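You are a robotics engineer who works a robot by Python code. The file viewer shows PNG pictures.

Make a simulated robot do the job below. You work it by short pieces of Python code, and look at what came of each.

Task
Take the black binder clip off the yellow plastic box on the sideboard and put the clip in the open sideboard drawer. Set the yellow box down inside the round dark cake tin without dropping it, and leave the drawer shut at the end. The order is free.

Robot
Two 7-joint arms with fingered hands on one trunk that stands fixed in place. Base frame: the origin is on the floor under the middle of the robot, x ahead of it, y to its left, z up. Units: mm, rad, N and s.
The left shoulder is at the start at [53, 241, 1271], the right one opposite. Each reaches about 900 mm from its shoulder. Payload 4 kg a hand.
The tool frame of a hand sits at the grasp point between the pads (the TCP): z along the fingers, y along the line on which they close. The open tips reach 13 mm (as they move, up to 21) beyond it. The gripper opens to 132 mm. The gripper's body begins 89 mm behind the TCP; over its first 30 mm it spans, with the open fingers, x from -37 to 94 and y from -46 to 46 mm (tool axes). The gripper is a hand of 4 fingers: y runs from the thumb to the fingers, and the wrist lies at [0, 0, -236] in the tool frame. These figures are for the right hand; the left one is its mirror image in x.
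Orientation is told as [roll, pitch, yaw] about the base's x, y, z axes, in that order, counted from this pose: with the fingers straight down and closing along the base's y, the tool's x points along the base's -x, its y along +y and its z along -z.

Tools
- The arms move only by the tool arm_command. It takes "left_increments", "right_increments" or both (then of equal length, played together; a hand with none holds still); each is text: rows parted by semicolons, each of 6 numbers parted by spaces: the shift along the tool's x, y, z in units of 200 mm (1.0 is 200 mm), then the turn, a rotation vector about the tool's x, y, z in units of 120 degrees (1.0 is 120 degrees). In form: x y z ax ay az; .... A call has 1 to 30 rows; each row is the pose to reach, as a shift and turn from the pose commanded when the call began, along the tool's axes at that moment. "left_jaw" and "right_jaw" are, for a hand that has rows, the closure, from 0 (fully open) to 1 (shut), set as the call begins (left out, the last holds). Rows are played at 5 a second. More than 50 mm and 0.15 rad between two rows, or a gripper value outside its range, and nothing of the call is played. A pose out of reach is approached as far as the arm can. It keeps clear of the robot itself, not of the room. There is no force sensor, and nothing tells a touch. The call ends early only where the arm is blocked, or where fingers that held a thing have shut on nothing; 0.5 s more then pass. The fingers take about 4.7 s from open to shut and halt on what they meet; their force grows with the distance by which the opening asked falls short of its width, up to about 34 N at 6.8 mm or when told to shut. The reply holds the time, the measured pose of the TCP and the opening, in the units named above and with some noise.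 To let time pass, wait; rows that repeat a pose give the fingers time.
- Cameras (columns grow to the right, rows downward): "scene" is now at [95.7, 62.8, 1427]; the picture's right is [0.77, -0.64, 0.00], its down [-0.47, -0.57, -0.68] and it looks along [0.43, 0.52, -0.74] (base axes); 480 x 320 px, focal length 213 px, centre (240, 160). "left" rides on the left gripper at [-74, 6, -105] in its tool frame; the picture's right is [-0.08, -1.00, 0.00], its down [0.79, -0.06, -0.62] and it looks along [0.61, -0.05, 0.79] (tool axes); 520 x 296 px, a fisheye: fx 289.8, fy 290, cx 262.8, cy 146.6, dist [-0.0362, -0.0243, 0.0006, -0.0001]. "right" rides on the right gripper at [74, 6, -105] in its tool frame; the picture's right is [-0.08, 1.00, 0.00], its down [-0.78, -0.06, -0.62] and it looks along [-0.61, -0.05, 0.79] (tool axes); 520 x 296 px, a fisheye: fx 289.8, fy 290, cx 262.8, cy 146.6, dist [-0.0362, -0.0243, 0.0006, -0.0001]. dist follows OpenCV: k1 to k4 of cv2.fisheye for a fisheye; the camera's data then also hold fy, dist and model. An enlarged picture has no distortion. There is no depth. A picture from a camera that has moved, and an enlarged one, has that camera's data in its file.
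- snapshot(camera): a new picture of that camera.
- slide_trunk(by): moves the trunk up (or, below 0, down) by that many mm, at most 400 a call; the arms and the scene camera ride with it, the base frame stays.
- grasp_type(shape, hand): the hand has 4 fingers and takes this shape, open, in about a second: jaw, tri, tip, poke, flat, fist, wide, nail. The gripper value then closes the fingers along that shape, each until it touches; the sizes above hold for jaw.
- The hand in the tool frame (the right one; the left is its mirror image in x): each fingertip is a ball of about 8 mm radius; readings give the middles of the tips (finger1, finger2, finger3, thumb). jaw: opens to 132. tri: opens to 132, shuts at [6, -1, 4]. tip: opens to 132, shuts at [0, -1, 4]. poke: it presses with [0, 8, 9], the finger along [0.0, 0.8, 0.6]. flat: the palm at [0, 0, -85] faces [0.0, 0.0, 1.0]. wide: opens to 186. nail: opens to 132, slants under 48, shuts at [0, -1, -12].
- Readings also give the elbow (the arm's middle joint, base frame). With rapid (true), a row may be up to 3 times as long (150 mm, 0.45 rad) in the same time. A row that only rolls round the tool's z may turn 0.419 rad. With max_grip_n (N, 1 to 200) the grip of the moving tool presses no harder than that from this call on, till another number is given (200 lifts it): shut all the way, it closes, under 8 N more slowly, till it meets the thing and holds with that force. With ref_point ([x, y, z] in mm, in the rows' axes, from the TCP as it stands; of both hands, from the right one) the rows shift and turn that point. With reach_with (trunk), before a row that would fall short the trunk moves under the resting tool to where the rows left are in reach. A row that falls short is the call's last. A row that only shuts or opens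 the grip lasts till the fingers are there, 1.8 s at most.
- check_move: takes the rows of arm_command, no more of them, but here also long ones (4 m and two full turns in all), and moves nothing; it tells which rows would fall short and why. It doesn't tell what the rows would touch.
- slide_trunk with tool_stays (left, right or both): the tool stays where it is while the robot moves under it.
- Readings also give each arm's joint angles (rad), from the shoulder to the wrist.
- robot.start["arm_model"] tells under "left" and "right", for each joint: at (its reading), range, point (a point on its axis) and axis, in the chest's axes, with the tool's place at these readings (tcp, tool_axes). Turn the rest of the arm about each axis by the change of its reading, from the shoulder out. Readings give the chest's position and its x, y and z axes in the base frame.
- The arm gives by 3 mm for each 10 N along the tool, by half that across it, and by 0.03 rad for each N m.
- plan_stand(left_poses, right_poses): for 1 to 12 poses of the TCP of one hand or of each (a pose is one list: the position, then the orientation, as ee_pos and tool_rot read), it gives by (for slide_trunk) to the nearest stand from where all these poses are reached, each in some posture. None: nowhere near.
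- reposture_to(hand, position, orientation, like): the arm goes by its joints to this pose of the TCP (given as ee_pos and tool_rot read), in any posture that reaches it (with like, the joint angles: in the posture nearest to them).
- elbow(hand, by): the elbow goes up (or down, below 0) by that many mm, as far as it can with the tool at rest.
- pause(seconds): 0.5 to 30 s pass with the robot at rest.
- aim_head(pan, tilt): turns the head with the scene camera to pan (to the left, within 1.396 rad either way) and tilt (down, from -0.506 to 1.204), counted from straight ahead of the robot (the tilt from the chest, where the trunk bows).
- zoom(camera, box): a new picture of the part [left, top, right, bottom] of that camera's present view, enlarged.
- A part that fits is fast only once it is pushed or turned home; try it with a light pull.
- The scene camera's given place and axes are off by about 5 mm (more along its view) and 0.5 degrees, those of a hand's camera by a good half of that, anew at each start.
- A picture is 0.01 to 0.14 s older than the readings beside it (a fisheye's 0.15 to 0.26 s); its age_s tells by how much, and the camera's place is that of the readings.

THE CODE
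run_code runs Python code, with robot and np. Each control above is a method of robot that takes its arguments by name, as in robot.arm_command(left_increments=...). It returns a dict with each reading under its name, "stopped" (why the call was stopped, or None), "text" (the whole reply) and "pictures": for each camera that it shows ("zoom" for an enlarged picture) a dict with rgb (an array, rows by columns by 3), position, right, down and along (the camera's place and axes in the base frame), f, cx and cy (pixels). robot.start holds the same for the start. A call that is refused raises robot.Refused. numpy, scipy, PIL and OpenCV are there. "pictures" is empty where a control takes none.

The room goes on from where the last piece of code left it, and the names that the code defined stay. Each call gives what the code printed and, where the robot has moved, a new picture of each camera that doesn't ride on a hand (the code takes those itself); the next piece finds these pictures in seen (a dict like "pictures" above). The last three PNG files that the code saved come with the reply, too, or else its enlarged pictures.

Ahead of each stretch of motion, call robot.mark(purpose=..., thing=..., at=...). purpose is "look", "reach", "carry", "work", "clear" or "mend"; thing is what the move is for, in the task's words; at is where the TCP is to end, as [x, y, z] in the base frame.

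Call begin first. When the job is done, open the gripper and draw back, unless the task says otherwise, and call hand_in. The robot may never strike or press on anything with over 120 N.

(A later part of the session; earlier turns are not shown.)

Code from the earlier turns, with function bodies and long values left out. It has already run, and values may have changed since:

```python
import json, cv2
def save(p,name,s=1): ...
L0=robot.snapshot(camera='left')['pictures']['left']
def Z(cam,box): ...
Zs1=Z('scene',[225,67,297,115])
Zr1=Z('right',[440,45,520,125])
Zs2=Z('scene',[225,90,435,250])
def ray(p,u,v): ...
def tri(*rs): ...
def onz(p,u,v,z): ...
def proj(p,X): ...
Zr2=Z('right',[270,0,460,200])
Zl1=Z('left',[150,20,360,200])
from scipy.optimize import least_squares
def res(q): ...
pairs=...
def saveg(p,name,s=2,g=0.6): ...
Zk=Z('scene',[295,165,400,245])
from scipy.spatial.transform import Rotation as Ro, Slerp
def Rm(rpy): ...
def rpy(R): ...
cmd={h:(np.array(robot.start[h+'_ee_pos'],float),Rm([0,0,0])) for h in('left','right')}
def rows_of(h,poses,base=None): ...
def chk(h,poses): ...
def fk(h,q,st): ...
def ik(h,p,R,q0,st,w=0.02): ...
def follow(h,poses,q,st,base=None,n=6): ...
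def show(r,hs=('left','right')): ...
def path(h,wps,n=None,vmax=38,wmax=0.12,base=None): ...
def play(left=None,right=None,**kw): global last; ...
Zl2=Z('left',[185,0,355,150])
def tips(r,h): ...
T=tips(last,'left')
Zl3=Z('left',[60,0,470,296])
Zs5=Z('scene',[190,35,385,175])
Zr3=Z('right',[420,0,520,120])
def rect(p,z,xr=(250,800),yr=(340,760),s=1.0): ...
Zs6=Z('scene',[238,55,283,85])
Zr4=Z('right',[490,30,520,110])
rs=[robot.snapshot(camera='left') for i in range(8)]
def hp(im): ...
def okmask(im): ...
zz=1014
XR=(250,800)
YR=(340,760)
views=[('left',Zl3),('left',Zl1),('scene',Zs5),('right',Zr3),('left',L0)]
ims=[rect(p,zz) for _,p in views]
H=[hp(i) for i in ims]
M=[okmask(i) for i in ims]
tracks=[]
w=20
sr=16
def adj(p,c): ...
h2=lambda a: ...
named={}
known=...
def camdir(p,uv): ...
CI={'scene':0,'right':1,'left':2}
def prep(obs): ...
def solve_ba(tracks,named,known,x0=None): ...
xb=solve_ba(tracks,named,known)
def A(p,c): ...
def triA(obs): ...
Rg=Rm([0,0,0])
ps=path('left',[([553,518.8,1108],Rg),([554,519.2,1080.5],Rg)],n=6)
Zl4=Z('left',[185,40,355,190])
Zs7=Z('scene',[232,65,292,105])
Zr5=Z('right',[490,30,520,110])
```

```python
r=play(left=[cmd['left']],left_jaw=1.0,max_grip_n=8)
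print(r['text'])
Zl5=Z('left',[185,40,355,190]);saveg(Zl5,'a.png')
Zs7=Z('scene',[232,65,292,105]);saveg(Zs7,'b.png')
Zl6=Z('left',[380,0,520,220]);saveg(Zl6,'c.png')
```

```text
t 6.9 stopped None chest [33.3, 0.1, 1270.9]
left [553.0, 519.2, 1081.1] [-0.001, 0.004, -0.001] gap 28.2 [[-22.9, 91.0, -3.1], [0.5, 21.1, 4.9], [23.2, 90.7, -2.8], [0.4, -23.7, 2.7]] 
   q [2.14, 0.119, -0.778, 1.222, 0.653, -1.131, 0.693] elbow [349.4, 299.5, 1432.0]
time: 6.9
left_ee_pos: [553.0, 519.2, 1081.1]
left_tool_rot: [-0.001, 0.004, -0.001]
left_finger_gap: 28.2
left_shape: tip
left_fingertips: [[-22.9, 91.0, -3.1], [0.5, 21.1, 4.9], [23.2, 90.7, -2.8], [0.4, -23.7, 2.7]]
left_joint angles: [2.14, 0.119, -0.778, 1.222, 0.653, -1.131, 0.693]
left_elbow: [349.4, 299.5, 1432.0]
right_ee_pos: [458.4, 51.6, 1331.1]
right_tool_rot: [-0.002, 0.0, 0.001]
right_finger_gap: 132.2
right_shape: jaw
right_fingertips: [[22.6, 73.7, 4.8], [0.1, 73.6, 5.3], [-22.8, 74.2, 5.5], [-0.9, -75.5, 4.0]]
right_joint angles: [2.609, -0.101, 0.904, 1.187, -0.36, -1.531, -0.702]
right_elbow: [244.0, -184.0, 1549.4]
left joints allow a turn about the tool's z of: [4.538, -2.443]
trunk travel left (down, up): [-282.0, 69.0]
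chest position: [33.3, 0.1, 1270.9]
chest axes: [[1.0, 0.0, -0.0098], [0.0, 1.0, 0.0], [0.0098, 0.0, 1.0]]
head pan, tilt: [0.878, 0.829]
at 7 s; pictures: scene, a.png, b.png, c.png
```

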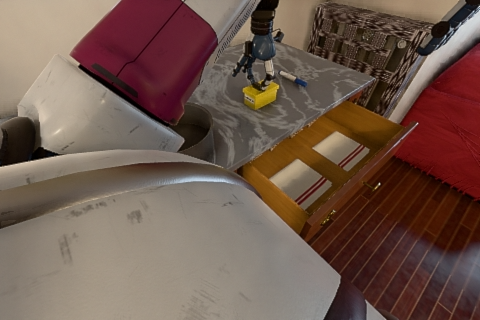

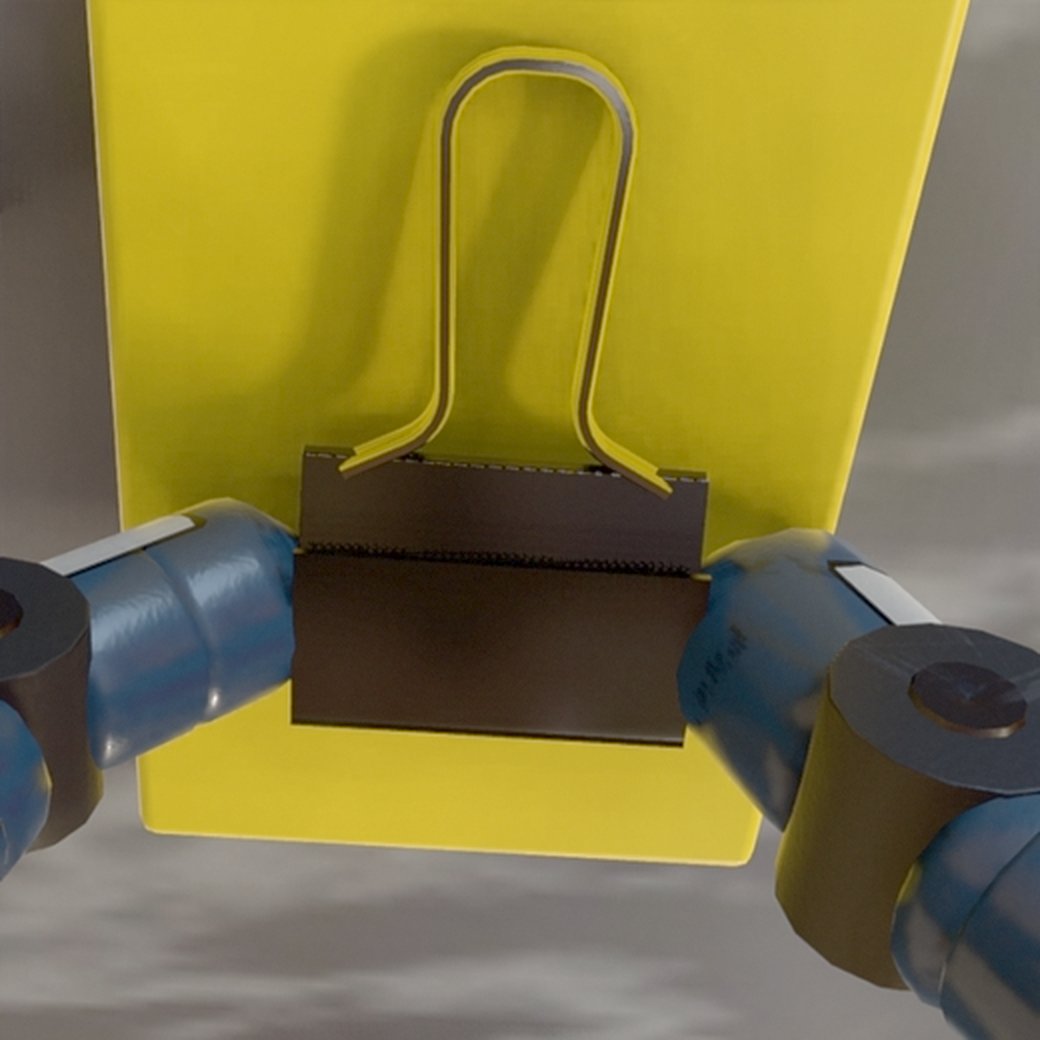

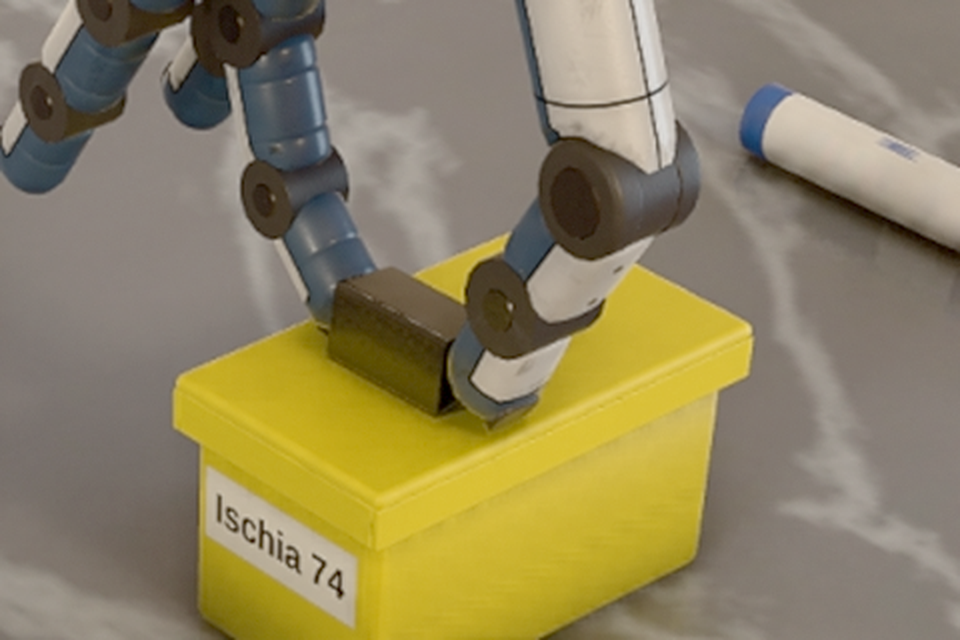

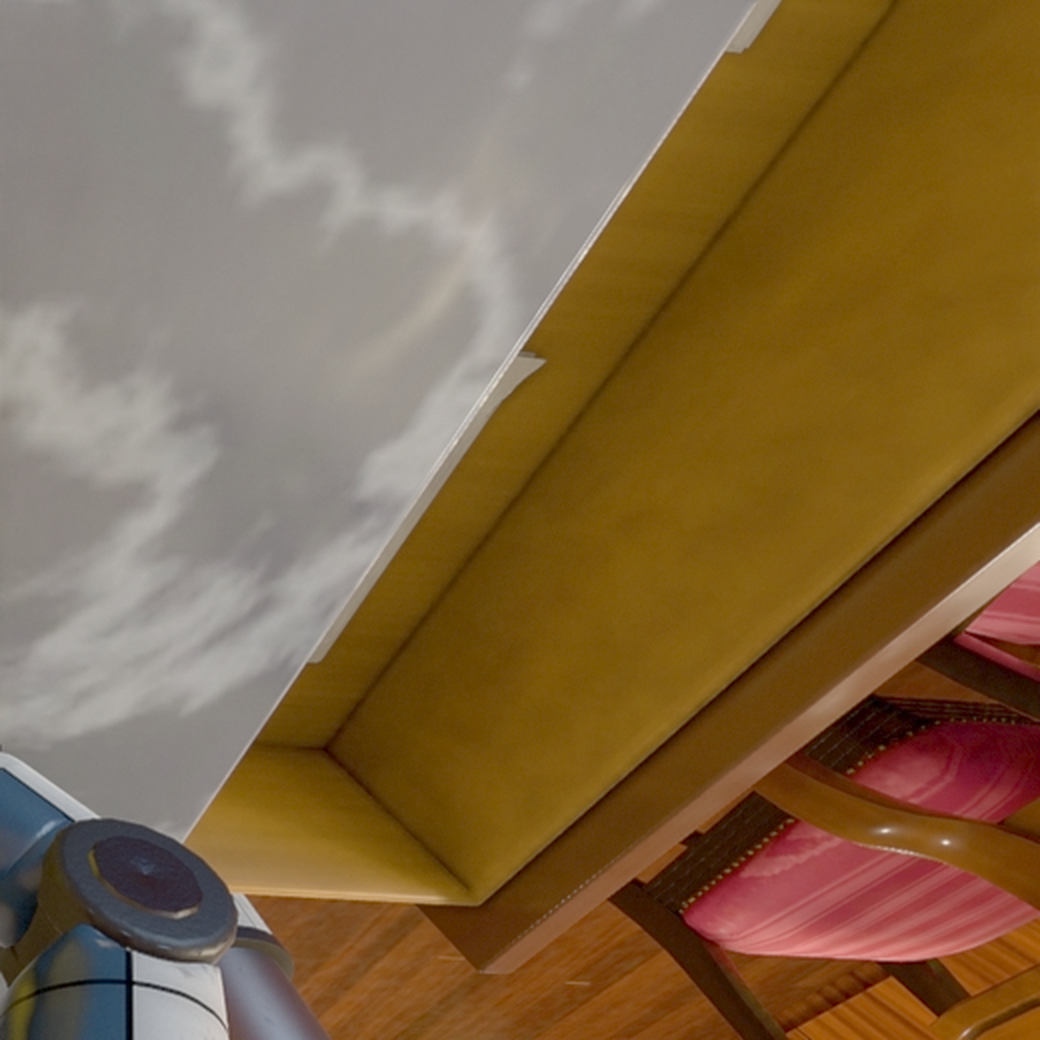

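```python
Rd=Rm([0.06,0,-1.57])
wl=[([557,510,1120],Rm([0,0,-0.03])),([608,365,1125],Rm([0.03,0,-0.95])),([634,280,1062],Rm([0.06,0,-1.48])),([636,270,915],Rd)]
pl_=path('left',wl,n=22)
Rp=Rm([0.87,-0.65,0])
tipo=Rp@np.array([0,74,5.])
def push_tcp(yface): return np.array([545,yface-8,930])-tipo
print(tipo,push_tcp(119-35),push_tcp(370),Rp)
pr_=path('right',[(push_tcp(119-35),Rp)],n=22)
for (p,R),(q,Q) in zip(pl_,pr_):
    print(p,np.round(rpy(R),2).tolist(),'f13',p+R@[23,91,-3],' R tip',q+Q@[23,74,5],q+Q@[-23,74,5])
print(robot.check_move(left_increments=rows_of('left',pl_),right_increments=rows_of('right',pr_))['text'])
chk('right',[(push_tcp(84),Rp),(push_tcp(380),Rp)])
follow('right',[(push_tcp(84),Rp),(push_tcp(380),Rp)],np.array(last['right_joint angles']),last)
```

```text
[-32.3  51.5  42.5] [577.3  24.5 887.5] [577.3 310.5 887.5] [[-0.8 -0.5  0.4]
 [ 0.   0.6  0.8]
 [-0.6  0.6 -0.5]]
[ 554.5  517.6 1090. ] [0.0, 0.0, -0.0] f13 [ 531.9  608.7 1093. ]  R tip [ 436.9  125.2 1320.2] [ 482.9  125.3 1320.6]
[ 555.6  514.4 1109.1] [0.0, 0.0, -0.01] f13 [ 533.9  605.7 1112.1]  R tip [ 439.9  124.2 1308.4] [ 485.9  124.8 1309.7]
[ 561.   498.3 1121.4] [0.0, -0.0, -0.08] f13 [ 545.6  590.9 1124.5]  R tip [ 444.3  122.8 1290.8] [ 490.2  123.9 1293.3]
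[ 567.6  479.8 1122.8] [0.0, -0.0, -0.19] f13 [ 562.2  573.5 1126.1]  R tip [ 449.4  121.  1270.1] [ 495.2  122.6 1274.1]
[ 573.7  462.9 1123.6] [0.01, -0.0, -0.3] f13 [ 578.3  556.6 1127.1]  R tip [ 454.4  119.1 1249.3] [ 500.   121.1 1254.9]
[ 579.5  446.8 1124.1] [0.01, -0.0, -0.4] f13 [ 594.1  539.4 1128. ]  R tip [ 459.4  117.  1228.5] [ 504.8  119.5 1235.7]
[ 585.2  430.9 1124.5] [0.01, -0.0, -0.51] f13 [ 609.6  521.5 1128.7]  R tip [ 464.3  114.9 1207.7] [ 509.4  117.6 1216.3]
[ 590.8  415.2 1124.7] [0.02, -0.0, -0.62] f13 [ 624.7  502.6 1129.3]  R tip [ 469.1  112.6 1186.7] [ 513.9  115.6 1196.9]
[ 596.4  399.4 1124.9] [0.02, -0.0, -0.72] f13 [ 639.4  482.7 1129.8]  R tip [ 473.9  110.2 1165.7] [ 518.3  113.4 1177.5]
[ 601.9  383.4 1125. ] [0.03, -0.0, -0.83] f13 [ 653.5  461.6 1130.3]  R tip [ 478.6  107.7 1144.6] [ 522.6  111.  1157.9]
[ 607.4  366.8 1125. ] [0.03, -0.0, -0.94] f13 [ 667.1  439.1 1130.7]  R tip [ 483.3  105.1 1123.4] [ 526.8  108.4 1138.2]
[ 612.9  349.6 1122.5] [0.03, 0.0, -1.05] f13 [ 680.   415.1 1128.7]  R tip [ 488.   102.4 1102.1] [ 530.9  105.7 1118.4]
[ 618.4  332.2 1115.6] [0.04, -0.0, -1.15] f13 [ 692.   390.1 1122.3]  R tip [ 492.6   99.6 1080.6] [ 534.9  102.8 1098.4]
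[ 623.8  314.6 1105.2] [0.05, -0.0, -1.26] f13 [ 703.2  364.4 1112.5]  R tip [ 497.2   96.7 1059.1] [ 538.9   99.7 1078.4]
[ 629.1  297.3 1090.6] [0.05, -0.0, -1.37] f13 [ 713.2  338.3 1098.5]  R tip [ 501.8   93.7 1037.4] [ 542.8   96.5 1058.2]
[ 633.7  281.3 1066.7] [0.06, -0.0, -1.47] f13 [ 721.6  313.4 1075.1]  R tip [ 506.3   90.7 1015.7] [ 546.6   93.1 1037.8]
[ 634.9  275.6 1033.3] [0.06, 0.0, -1.52] f13 [ 724.2  303.4 1041.8]  R tip [510.9  87.5 993.8] [ 550.4   89.5 1017.2]
[635.5 272.7 999.6] [0.06, 0.0, -1.55] f13 [ 725.5  298.  1008.1]  R tip [515.4  84.3 971.7] [554.1  85.8 996.5]
[635.8 270.9 965.8] [0.06, 0.0, -1.56] f13 [726.3 294.8 974.3]  R tip [519.9  81.  949.6] [557.8  82.  975.6]
[636.  270.2 940.4] [0.06, 0.0, -1.57] f13 [726.5 293.5 948.9]  R tip [523.3  78.5 932.9] [560.6  79.  959.8]
[636.  270.  923.5] [0.06, 0.0, -1.57] f13 [726.6 293.1 931.9]  R tip [525.6  76.8 921.7] [562.4  77.  949.2]
[636. 270. 915.] [0.06, 0.0, -1.57] f13 [726.6 293.1 923.5]  R tip [526.7  76.  916.1] [563.3  76.  943.9]
every row is in reach
left fingertips at the last pose, as now bent (base frame): [[726.0, 248.0, 924.0], [657.0, 270.0, 912.0], [726.0, 294.0, 924.0], [612.0, 270.0, 911.0]]
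right fingertips at the last pose, as now bent (base frame): [[525.0, 77.0, 916.0], [544.0, 77.0, 930.0], [562.0, 77.0, 943.0], [612.0, -20.0, 839.0]]
right hand would fall short: row 2 (row 2: the arm would meet the robot's body; short by 9.0 mm and 0.0 rad; the last pose is in reach with the trunk moved by -150.0 mm; with reach_with the robot looks for a place from which the rows are in reach)
right fingertips at the last pose, as now bent (base frame): [[525.0, 373.0, 916.0], [544.0, 373.0, 930.0], [562.0, 373.0, 943.0], [612.0, 276.0, 839.0]]
[577.3  24.5 887.5] [0.87, -0.65, -0.0] [1.69, 0.2, 0.49, 1.56, -1.22, 0.51, -0.85] 0.0 elbow [ 393.4 -295.5 1280. ]
[577.3 320.5 887.5] [0.87, -0.65, -0.0] [1.37, -0.4, 0.78, 0.79, -0.8, 0.1, -1.13] 0.001 elbow [ 349.9  -87.4 1186.1]
at 7 s; pictures: scene
```

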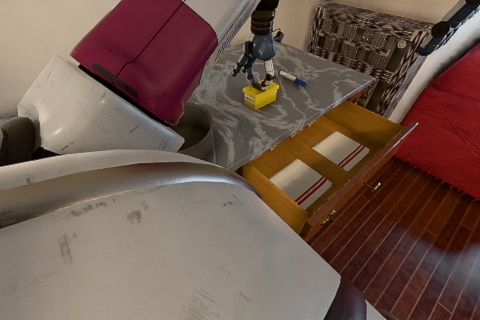

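```python
print(triA([('scene',Zs2,h2((578,42))),('right',Zr2,h2((476,962)))]))
for u,v in [(1007,0),(920,340),(830,690)]: print(onz(A(Zl1,'left'),u/2,v/2,1011))
for u,v in [(755,0),(520,350),(185,842)]: print(onz(A(Zl6,'left'),u/2,v/2,1011))
print('t1 corner',triA([('scene',Zk,h2((356,148))),('right',Zr2,h2((254,409))),('left',Zl6,h2((546,360)))]))
print('t1 corner low',triA([('scene',Zk,h2((356,162))),('right',Zr2,h2((245,403))),('left',Zl6,h2((536,353)))]))
print('front near outer',triA([('scene',Zk,h2((195,485))),('left',Zl6,h2((510,974)))]))
print('front near inner',triA([('scene',Zk,h2((150,446))),('left',Zl6,h2((478,972)))]))
for e,x,z in(([1.05,-0.65,0],545,930),([1.05,-0.4,0],545,935),([1.15,-0.3,0],545,940),([1.05,-0.5,-0.15],545,935),([1.2,0,0],530,945),([1.05,-0.4,0],530,945)):
    Rq=Rm(e);to=Rq@np.array([0,74,5.]);f=lambda y:np.array([x,y-8,z])-to
    print(e,x,z);chk('right',[(f(84),Rq),(f(385),Rq)])
    follow('right',[(f(84),Rq),(f(375),Rq)],np.array(last['right_joint angles']),last)
```

```text
(array([936.4, 343.5, 948.5]), [4.05172809653492, 4.051728096534957])
[ 436.8  349.5 1011. ]
[ 331.   349.1 1011. ]
[ 175.2  348.9 1011. ]
[ 663.2  346.8 1011. ]
[ 609.   346.1 1011. ]
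[ 454.3  345.8 1011. ]
t1 corner (array([588.2, 186. , 863.7]), [1.4051844794552697, 0.8039117590919045, 1.080472589926492])
t1 corner low (array([588.7, 183.3, 855.2]), [0.9380212756589623, 0.570448210415175, 1.4875967158588865])
front near outer (array([350.4, 121.1, 984.4]), [0.8378732978293444, 0.8378732978293697])
front near inner (array([350.3, 136.4, 983.9]), [0.6035334552519168, 0.6035334552519415])
[1.05, -0.65, 0] 545 930
right hand would fall short: row 2 (row 2: the arm would meet the robot's body; short by 30.0 mm and 0.0 rad; the last pose is in reach with the trunk moved by -100.0 mm; with reach_with the robot looks for a place from which the rows are in reach)
right fingertips at the last pose, as now bent (base frame): [[525.0, 378.0, 916.0], [544.0, 378.0, 930.0], [562.0, 378.0, 944.0], [622.0, 303.0, 827.0]]
[582.3  34.8 880.9] [1.05, -0.65, 0.0] [1.54, 0.26, 0.6, 1.37, -1.72, 0.58, -0.49] 0.0 elbow [ 388.2 -311.9 1231.7]
[582.3 325.8 880.9] [1.05, -0.65, 0.0] [1.19, -0.4, 0.89, 0.51, -2.37, 0.29, 0.23] 0.005 elbow [ 329.8  -85.3 1136.5]
[1.05, -0.4, 0] 545 935
right hand would fall short: row 2 (row 2: the arm would meet the robot's body; short by 35.0 mm and 0.0 rad; the last pose is in reach with the trunk moved by -100.0 mm; with reach_with the robot looks for a place from which the rows are in reach)
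right fingertips at the last pose, as now bent (base frame): [[523.0, 378.0, 926.0], [544.0, 378.0, 935.0], [565.0, 378.0, 944.0], [594.0, 303.0, 816.0]]
[569.   34.8 878.2] [1.05, -0.4, 0.0] [1.08, 0.51, 1.5, 1.35, -0.68, -0.39, -1.9] 0.0 elbow [ 327.2 -383.8 1117.9]
[569.  325.8 878.2] [1.05, -0.4, 0.0] [1.06, -0.37, 1.5, 0.43, -0.65, -0.43, -1.9] 0.001 elbow [ 318.9  -87.3 1114. ]
[1.15, -0.3, 0] 545 940
right hand would fall short: row 2 (row 2: the arm would meet the robot's body; short by 51.0 mm and 0.0 rad; the last pose is in reach with the trunk moved by -100.0 mm; with reach_with the robot looks for a place from which the rows are in reach)
right fingertips at the last pose, as now bent (base frame): [[522.0, 378.0, 933.0], [544.0, 378.0, 940.0], [566.0, 378.0, 946.0], [584.0, 317.0, 810.0]]
[564.4  41.2 877.4] [1.15, -0.3, 0.0] [1.03, 0.48, 1.56, 1.24, -0.52, -0.54, -2.01] 0.0 elbow [ 325.  -371.7 1103.8]
[564.4 332.2 877.4] [1.15, -0.3, 0.0] [1.02, -0.4, 1.57, 0.34, -0.52, -0.55, -2.02] 0.097 elbow [ 311.   -79.  1109.2]
[1.05, -0.5, -0.15] 545 935
right hand would fall short: row 2 (row 2: the arm would meet the robot's body; short by 32.0 mm and 0.0 rad; the last pose is in reach with the trunk moved by -200.0 mm; with reach_with the robot looks for a place from which the rows are in reach)
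right fingertips at the last pose, as now bent (base frame): [[524.0, 381.0, 924.0], [544.0, 378.0, 935.0], [564.0, 375.0, 946.0], [594.0, 295.0, 822.0]]
[568.1  30.9 880.9] [1.05, -0.5, -0.15] [1.58, 0.28, 0.59, 1.52, -1.41, 0.52, -0.61] 0.0 elbow [ 387.9 -319.4 1245.2]
[568.1 321.9 880.9] [1.05, -0.5, -0.15] [1.33, -0.39, 0.75, 0.78, -1.27, 0.21, -0.5] 0.001 elbow [ 347.8  -92.6 1170.9]
[1.2, 0, 0] 530 945
right hand would fall short: row 2 (row 2: the arm would meet the robot's body; short by 48.0 mm and 0.0 rad; the last pose is in reach with the trunk moved by -100.0 mm; with reach_with the robot looks for a place from which the rows are in reach)
right fingertips at the last pose, as now bent (base frame): [[506.0, 378.0, 945.0], [529.0, 378.0, 945.0], [552.0, 378.0, 945.0], [529.0, 323.0, 806.0]]
[530.   44.5 877.8] [1.2, 0.0, 0.0] [1.08, 0.48, 1.45, 1.25, -0.35, -0.63, -1.85] 0.0 elbow [ 330.6 -372.8 1114.2]
[530.  335.5 877.8] [1.2, 0.0, 0.0] [1.01, -0.4, 1.55, 0.34, -0.48, -0.67, -1.78] 0.077 elbow [ 308.9  -79.1 1106. ]
[1.05, -0.4, 0] 530 945
right hand would fall short: row 2 (row 2: the arm would meet the robot's body; short by 20.0 mm and 0.0 rad; the last pose is in reach with the trunk moved by -100.0 mm; with reach_with the robot looks for a place from which the rows are in reach)
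right fingertips at the last pose, as now bent (base frame): [[508.0, 378.0, 936.0], [529.0, 378.0, 945.0], [550.0, 378.0, 954.0], [579.0, 303.0, 826.0]]
[554.   34.8 888.2] [1.05, -0.4, 0.0] [1.1, 0.55, 1.47, 1.44, -0.73, -0.34, -1.83] 0.001 elbow [ 324.9 -395.9 1125.9]
[554.  325.8 888.2] [1.05, -0.4, 0.0] [1.11, -0.28, 1.4, 0.68, -0.7, -0.3, -1.72] 0.0 elbow [ 337.  -118.  1118.7]
at 7 s; pictures: scene
```

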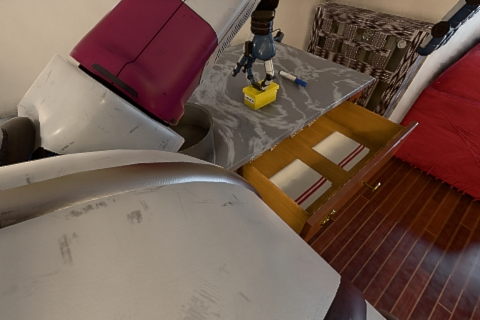

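```python
Rp=Rm([0.87,-0.6,0]);tipo=Rp@np.array([0,74,5.])
def push_tcp(yface): return np.array([535,yface-8,938])-tipo
chk('right',[(push_tcp(84),Rp),(push_tcp(372),Rp)])
pr_=path('right',[(push_tcp(84),Rp)],n=22)
t=robot.check_move(left_increments=rows_of('left',pl_),right_increments=rows_of('right',pr_))['text'];print(t)
assert t.startswith('every row')
robot.mark(purpose='carry',thing='black binder clip',at=[636,270,868])
r=play(left=pl_,right=pr_)
L2=robot.snapshot(camera='left')['pictures']['left'];saveg(L2,'l.png',2)
R2=robot.snapshot(camera='right')['pictures']['right'];saveg(R2,'r.png',2)
Zs8=Z('scene',[255,105,390,195]);saveg(Zs8,'a.png')
```

```text
every row is in reach
right fingertips at the last pose, as now bent (base frame): [[515.0, 365.0, 925.0], [534.0, 365.0, 938.0], [553.0, 365.0, 951.0], [598.0, 268.0, 844.0]]
every row is in reach
left fingertips at the last pose, as now bent (base frame): [[726.0, 248.0, 924.0], [657.0, 270.0, 912.0], [726.0, 294.0, 924.0], [612.0, 270.0, 911.0]]
right fingertips at the last pose, as now bent (base frame): [[515.0, 77.0, 925.0], [534.0, 77.0, 938.0], [553.0, 77.0, 951.0], [598.0, -20.0, 844.0]]
t 11.8 stopped None chest [33.2, -0.4, 1271.5]
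left [635.2, 270.9, 917.6] [0.059, 0.002, -1.566] gap 28.2 [[-22.8, 83.3, 2.3], [0.5, 21.1, 4.9], [23.0, 83.0, 1.6], [0.4, -23.7, 2.7]] 
   q [1.913, -0.122, -0.29, 1.182, 0.475, -0.733, -0.325] elbow [386.9, 206.1, 1353.3]
right [563.3, 25.2, 895.6] [0.871, -0.604, -0.001] gap 132.2 [[22.6, 73.7, 4.8], [0.1, 73.6, 5.3], [-22.8, 74.2, 5.5], [-0.9, -75.5, 4.0]] 
   q [1.674, 0.278, 0.586, 1.613, -1.232, 0.405, -0.895] elbow [388.2, -320.6, 1276.5]
at 12 s; pictures: scene, l.png, r.png, a.png
```

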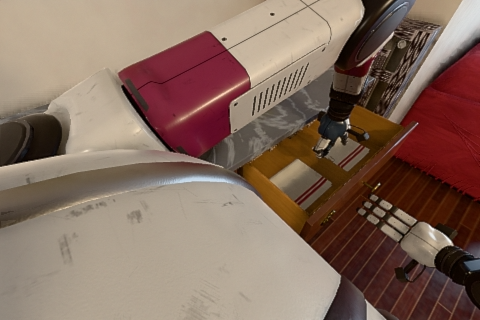

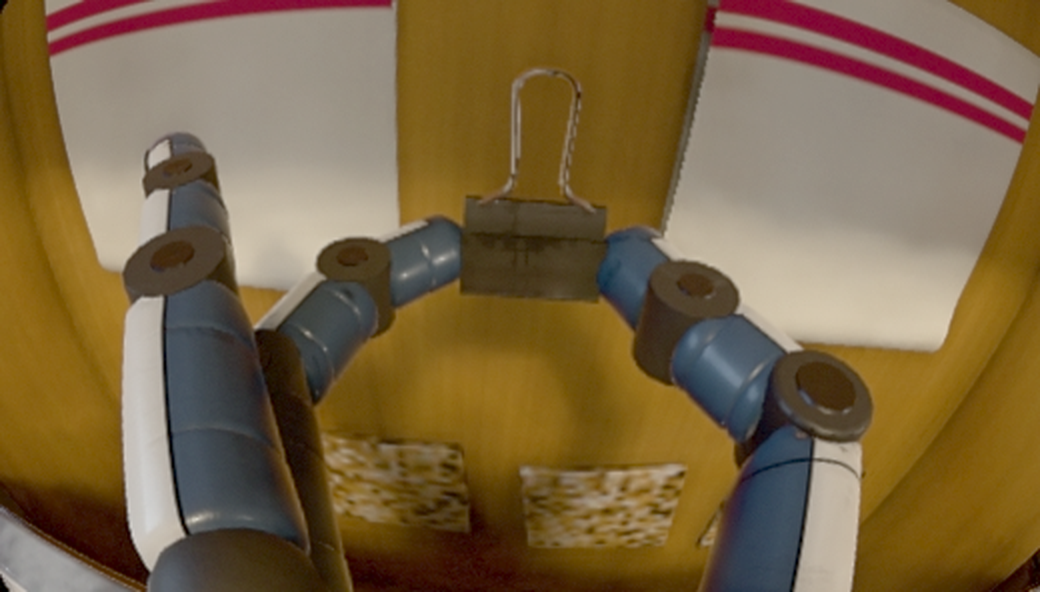

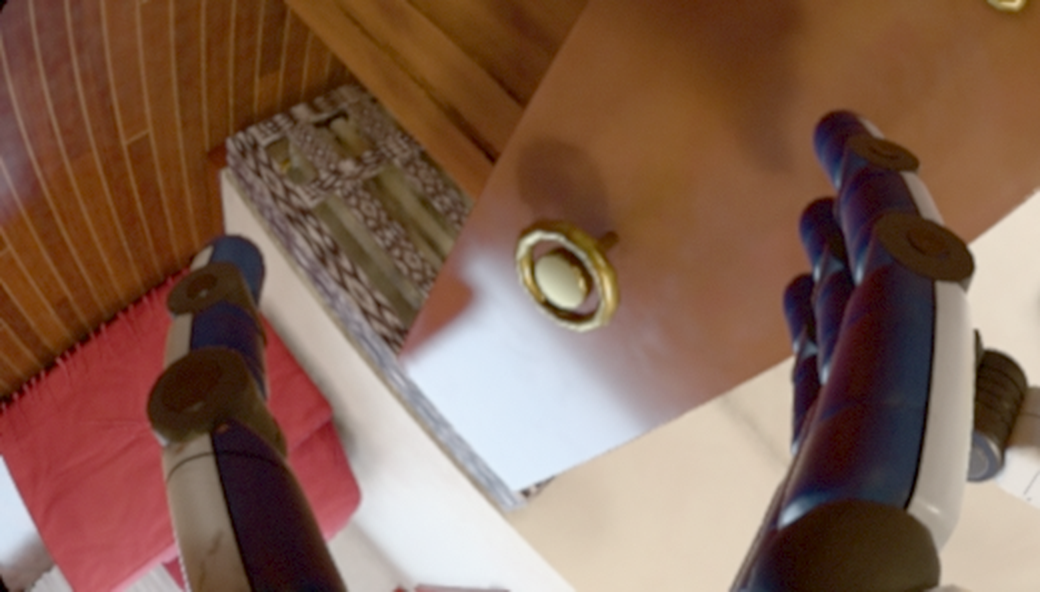

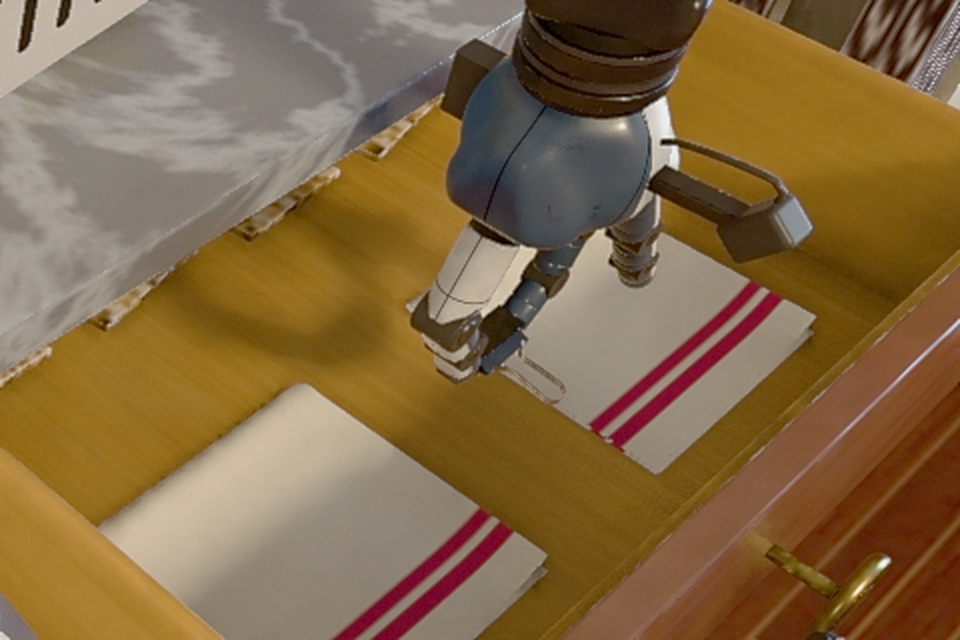

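```python
Zl7=Z('left',[120,0,420,190]);saveg(Zl7,'a.png')
Zs9=Z('scene',[308,145,353,185]);saveg(Zs9,'b.png')
Zl8=Z('left',[0,0,520,296]);saveg(Zl8,'c.png')
```

```text
at 12 s; pictures: a.png, b.png, c.png
```

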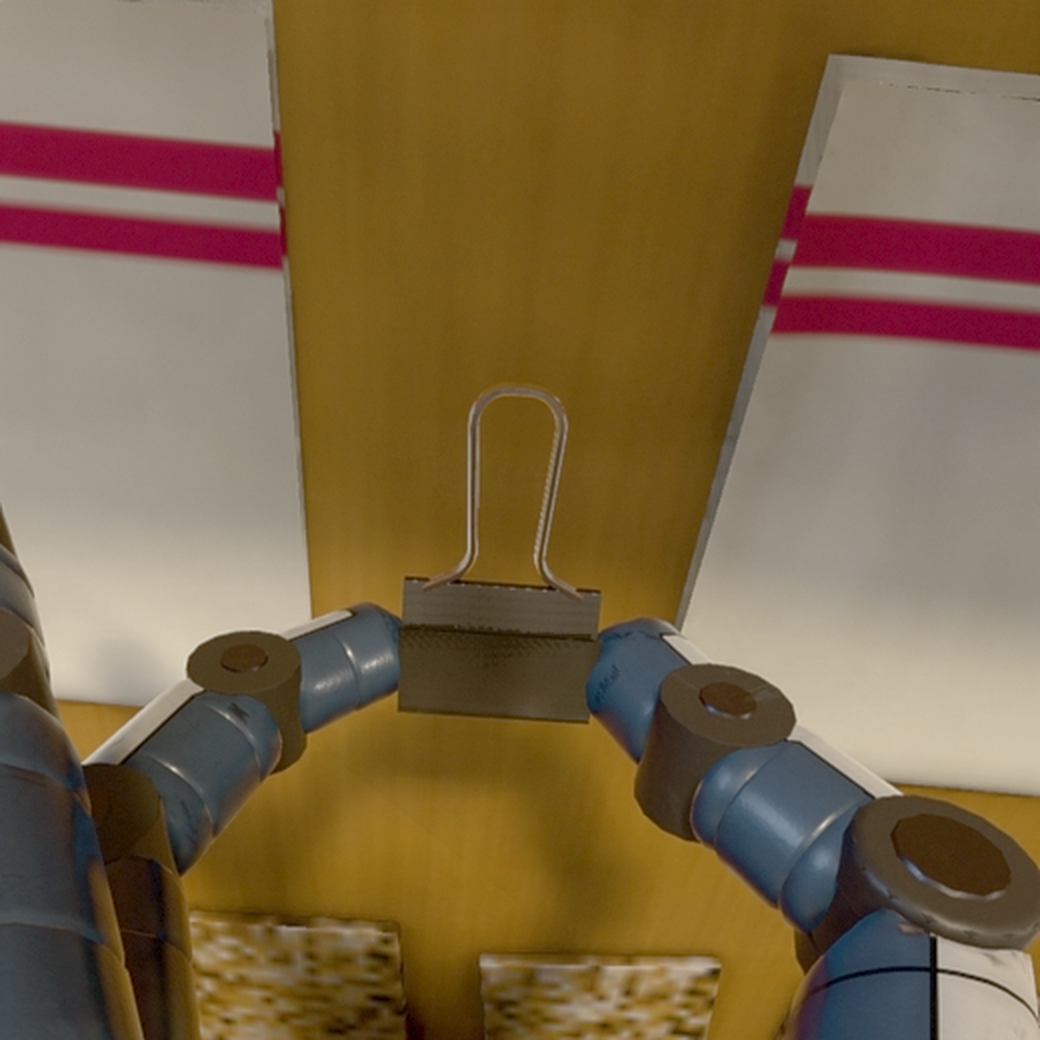

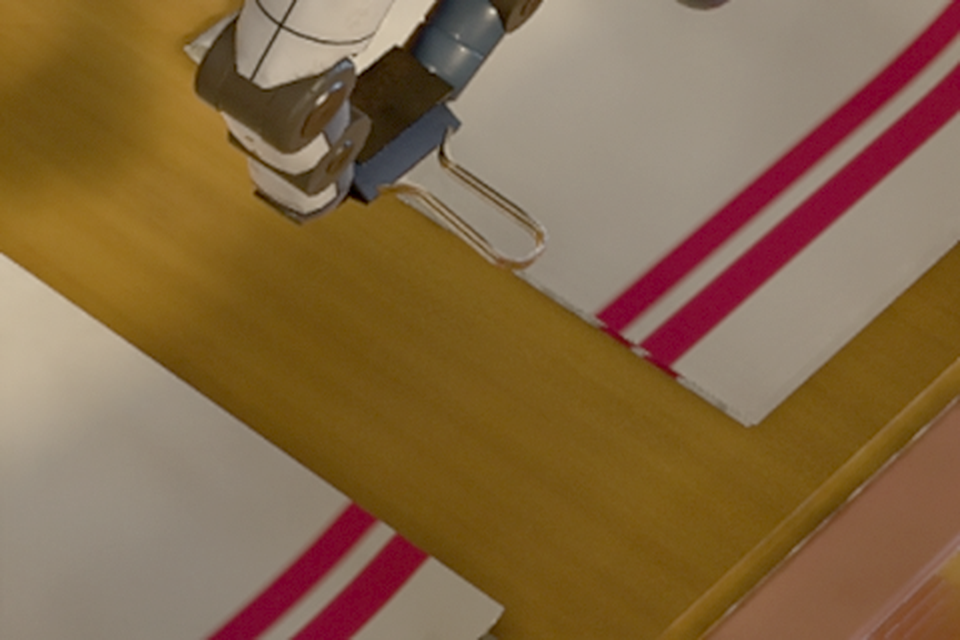

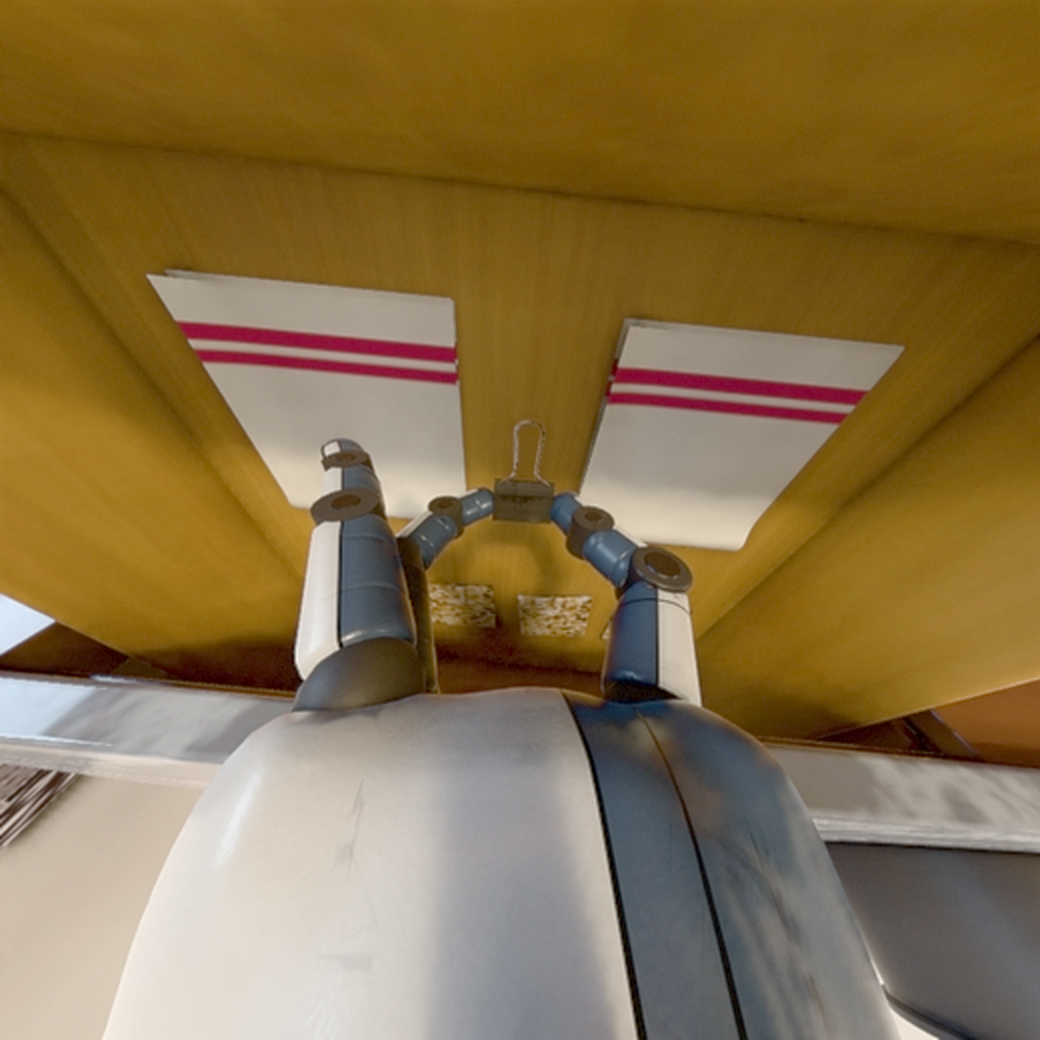

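```python
for k,a,b in [('t2 stripe top',(596,316),(281,269)),('t2 stripe low',(681,377),(279,131)),('t1 stripe top',(352,502),(772,334)),('t1 stripe top2',(429,556),(806,214)),('t1 corner top',(504,610),(846,82))]:
    print(k,triA([('scene',Zs9,h2(a)),('left',Zl7,h2(b))]))
print('t2 corner',triA([('scene',Zs9,h2((751,428))),('left',Zl8,h2((454,298)))]))
print('t1 low corner',triA([('scene',Zs8,h2((548,572))),('left',Zl7,h2((829,54)))]),triA([('left',Zl6,h2((536,353))),('left',Zl7,h2((829,54)))]))
print('t2 far low corner',triA([('scene',Zs8,h2((813,332))),('left',Zl8,h2((166,269)))]))
print('t2 far top corner',triA([('scene',Zs8,h2((816,318))),('left',Zl8,h2((146,275)))]))
print('clip mouth corners',triA([('scene',Zs9,h2((461,124))),('left',Zl7,h2((404,579)))]),triA([('scene',Zs9,h2((368,203))),('left',Zl7,h2((601,593)))]))
```

```text
t2 stripe top (array([683. , 224.2, 852.8]), [1.254572499113141, 1.2545724991130456])
t2 stripe low (array([682. , 202.5, 852. ]), [1.4480856600413052, 1.4480856600412393])
t1 stripe top (array([589.8, 225.1, 861.8]), [1.3455255006068723, 1.3455255006069016])
t1 stripe top2 (array([589.8, 206.3, 861.8]), [1.2106870105094008, 1.2106870105095144])
t1 corner top (array([589.4, 188.6, 861.9]), [1.3592865912368441, 1.3592865912368544])
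t2 corner (array([681.6, 184.3, 851.1]), [0.9310775879511812, 0.9310775879511014])
t1 low corner (array([590.4, 185.2, 851.7]), [1.191000558907767, 1.1910005589077401]) (array([591.2, 186.6, 859.3]), [0.9474125045796217, 0.9474125045796439])
t2 far low corner (array([837.6, 184.9, 847.4]), [0.2041704313767225, 0.20417043137683064])
t2 far top corner (array([846.1, 188.5, 850.6]), [0.5756779559672954, 0.5756779559673035])
clip mouth corners (array([650.5, 256.6, 910.1]), [1.1127016336338782, 1.112701633633904]) (array([618.6, 256.6, 907.8]), [1.3304051004441901, 1.330405100444273])
at 12 s; pictures: none, as the robot has not moved
```

```python
Rd=Rm([0.08,0,-1.57])
robot.mark(purpose='carry',thing='black binder clip',at=[638,268,866])
r=play(left=path('left',[([638,268,866],Rd)],n=6))
Zl9=Z('left',[120,0,420,190]);saveg(Zl9,'a.png')
Zs10=Z('scene',[300,145,354,185]);saveg(Zs10,'b.png')
```

```text
t 13.3 stopped None chest [33.0, -0.4, 1271.5]
left [637.4, 267.8, 865.9] [0.082, 0.005, -1.565] gap 28.3 [[-22.8, 83.3, 2.3], [0.5, 21.1, 4.9], [23.0, 83.0, 1.6], [0.4, -23.7, 2.7]] 
   q [1.806, -0.108, -0.276, 1.122, 0.476, -0.654, -0.319] elbow [392.1, 212.3, 1319.1]
at 13 s; pictures: scene, a.png, b.png
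```

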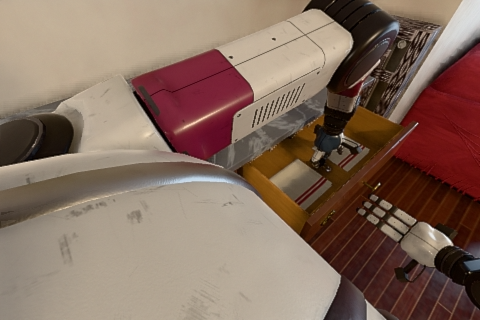

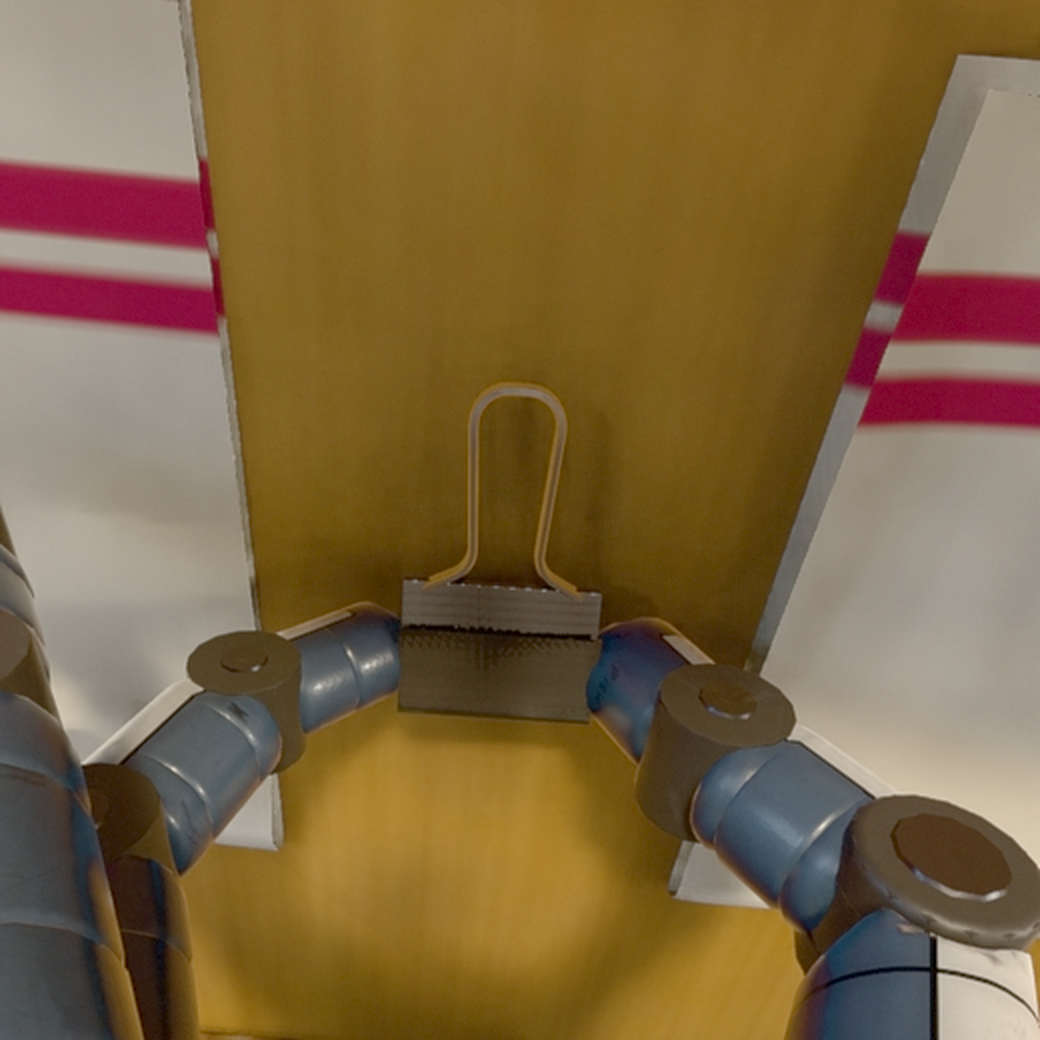

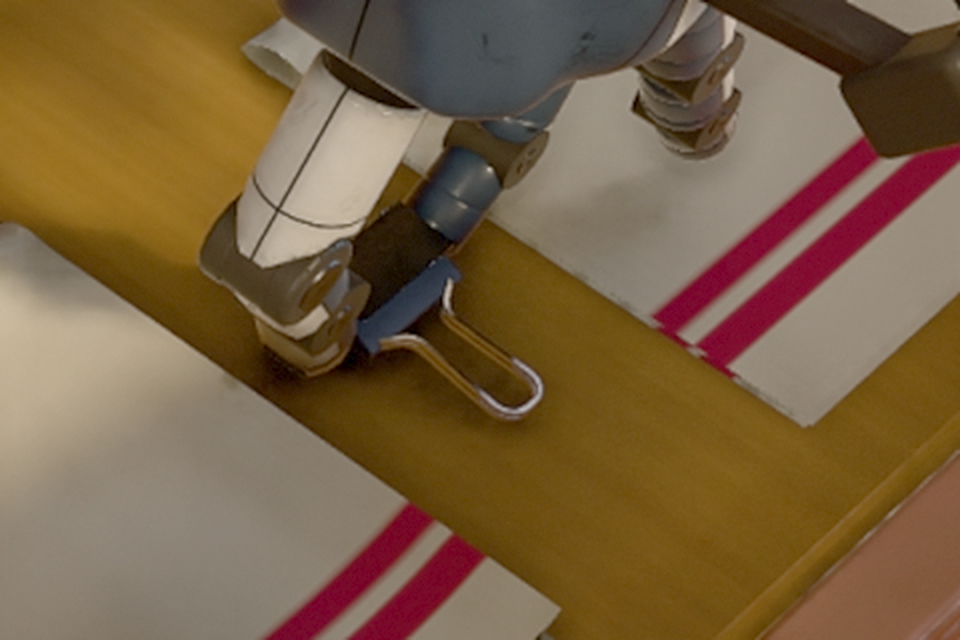

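```python
print('t1 low',triA([('left',Zl9,h2((958,55))),('left',Zl7,h2((829,54))),('scene',Zs8,h2((548,572)))]))
X,_=triA([('left',Zl9,h2((207,159))),('scene',Zs10,h2((737,377)))]);print('t2 low',X)
assert X[2]>847
robot.mark(purpose='clear',thing='black binder clip',at=[638,268,866])
r=play(left=[cmd['left']],left_jaw=0.68)
La=robot.snapshot(camera='left')['pictures']['left'];saveg(La,'a.png')
assert r['left_finger_gap']>37
robot.mark(purpose='reach',thing='yellow plastic box',at=[570,519,1040])
wl=[([637,270,960],Rm([0.07,0,-1.57])),([633,282,1062],Rm([0.05,0,-1.47])),([610,370,1130],Rm([0.03,0,-0.95])),([570,519,1125],Rm([0,0,0]))]
ps=path('left',wl);print(len(ps))
t=chk('left',ps)['text'];assert t.startswith('every row')
r=play(left=ps,left_jaw=0.0)
Zl10=Z('left',[150,0,390,200]);saveg(Zl10,'b.png')
Zs11=Z('scene',[225,70,405,190]);saveg(Zs11,'c.png')
```

```text
t1 low (array([590.4, 185.5, 851.7]), [0.6698839007662156, 0.8612726387494831, 1.523848352160461])
t2 low [680.5 202.2 853.4]
t 14.8 stopped None chest [33.1, -0.4, 1271.5]
left [638.5, 268.4, 868.8] [0.082, 0.005, -1.565] gap 44.1 [[-23.4, 100.4, -10.7], [0.0, 28.9, 6.5], [22.7, 95.6, -5.9], [0.4, -33.6, 3.0]] 
   q [1.806, -0.11, -0.276, 1.119, 0.476, -0.66, -0.318] elbow [392.1, 212.3, 1319.1]
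21
every row is in reach
left fingertips at the last pose, as now bent (base frame): [[592.0, 620.0, 1137.0], [569.0, 548.0, 1120.0], [546.0, 615.0, 1133.0], [569.0, 486.0, 1123.0]]
t 19.4 stopped None chest [33.2, -0.2, 1271.4]
left [570.0, 519.9, 1126.4] [0.001, -0.001, -0.002] gap 131.0 [[-23.4, 100.4, -10.7], [-0.2, 74.6, 4.4], [23.5, 99.5, -8.7], [-0.5, -74.6, 3.0]] 
   q [2.155, 0.122, -0.817, 1.101, 0.637, -1.255, 0.74] elbow [350.5, 305.6, 1436.3]
at 19 s; pictures: scene, a.png, b.png, c.png
```

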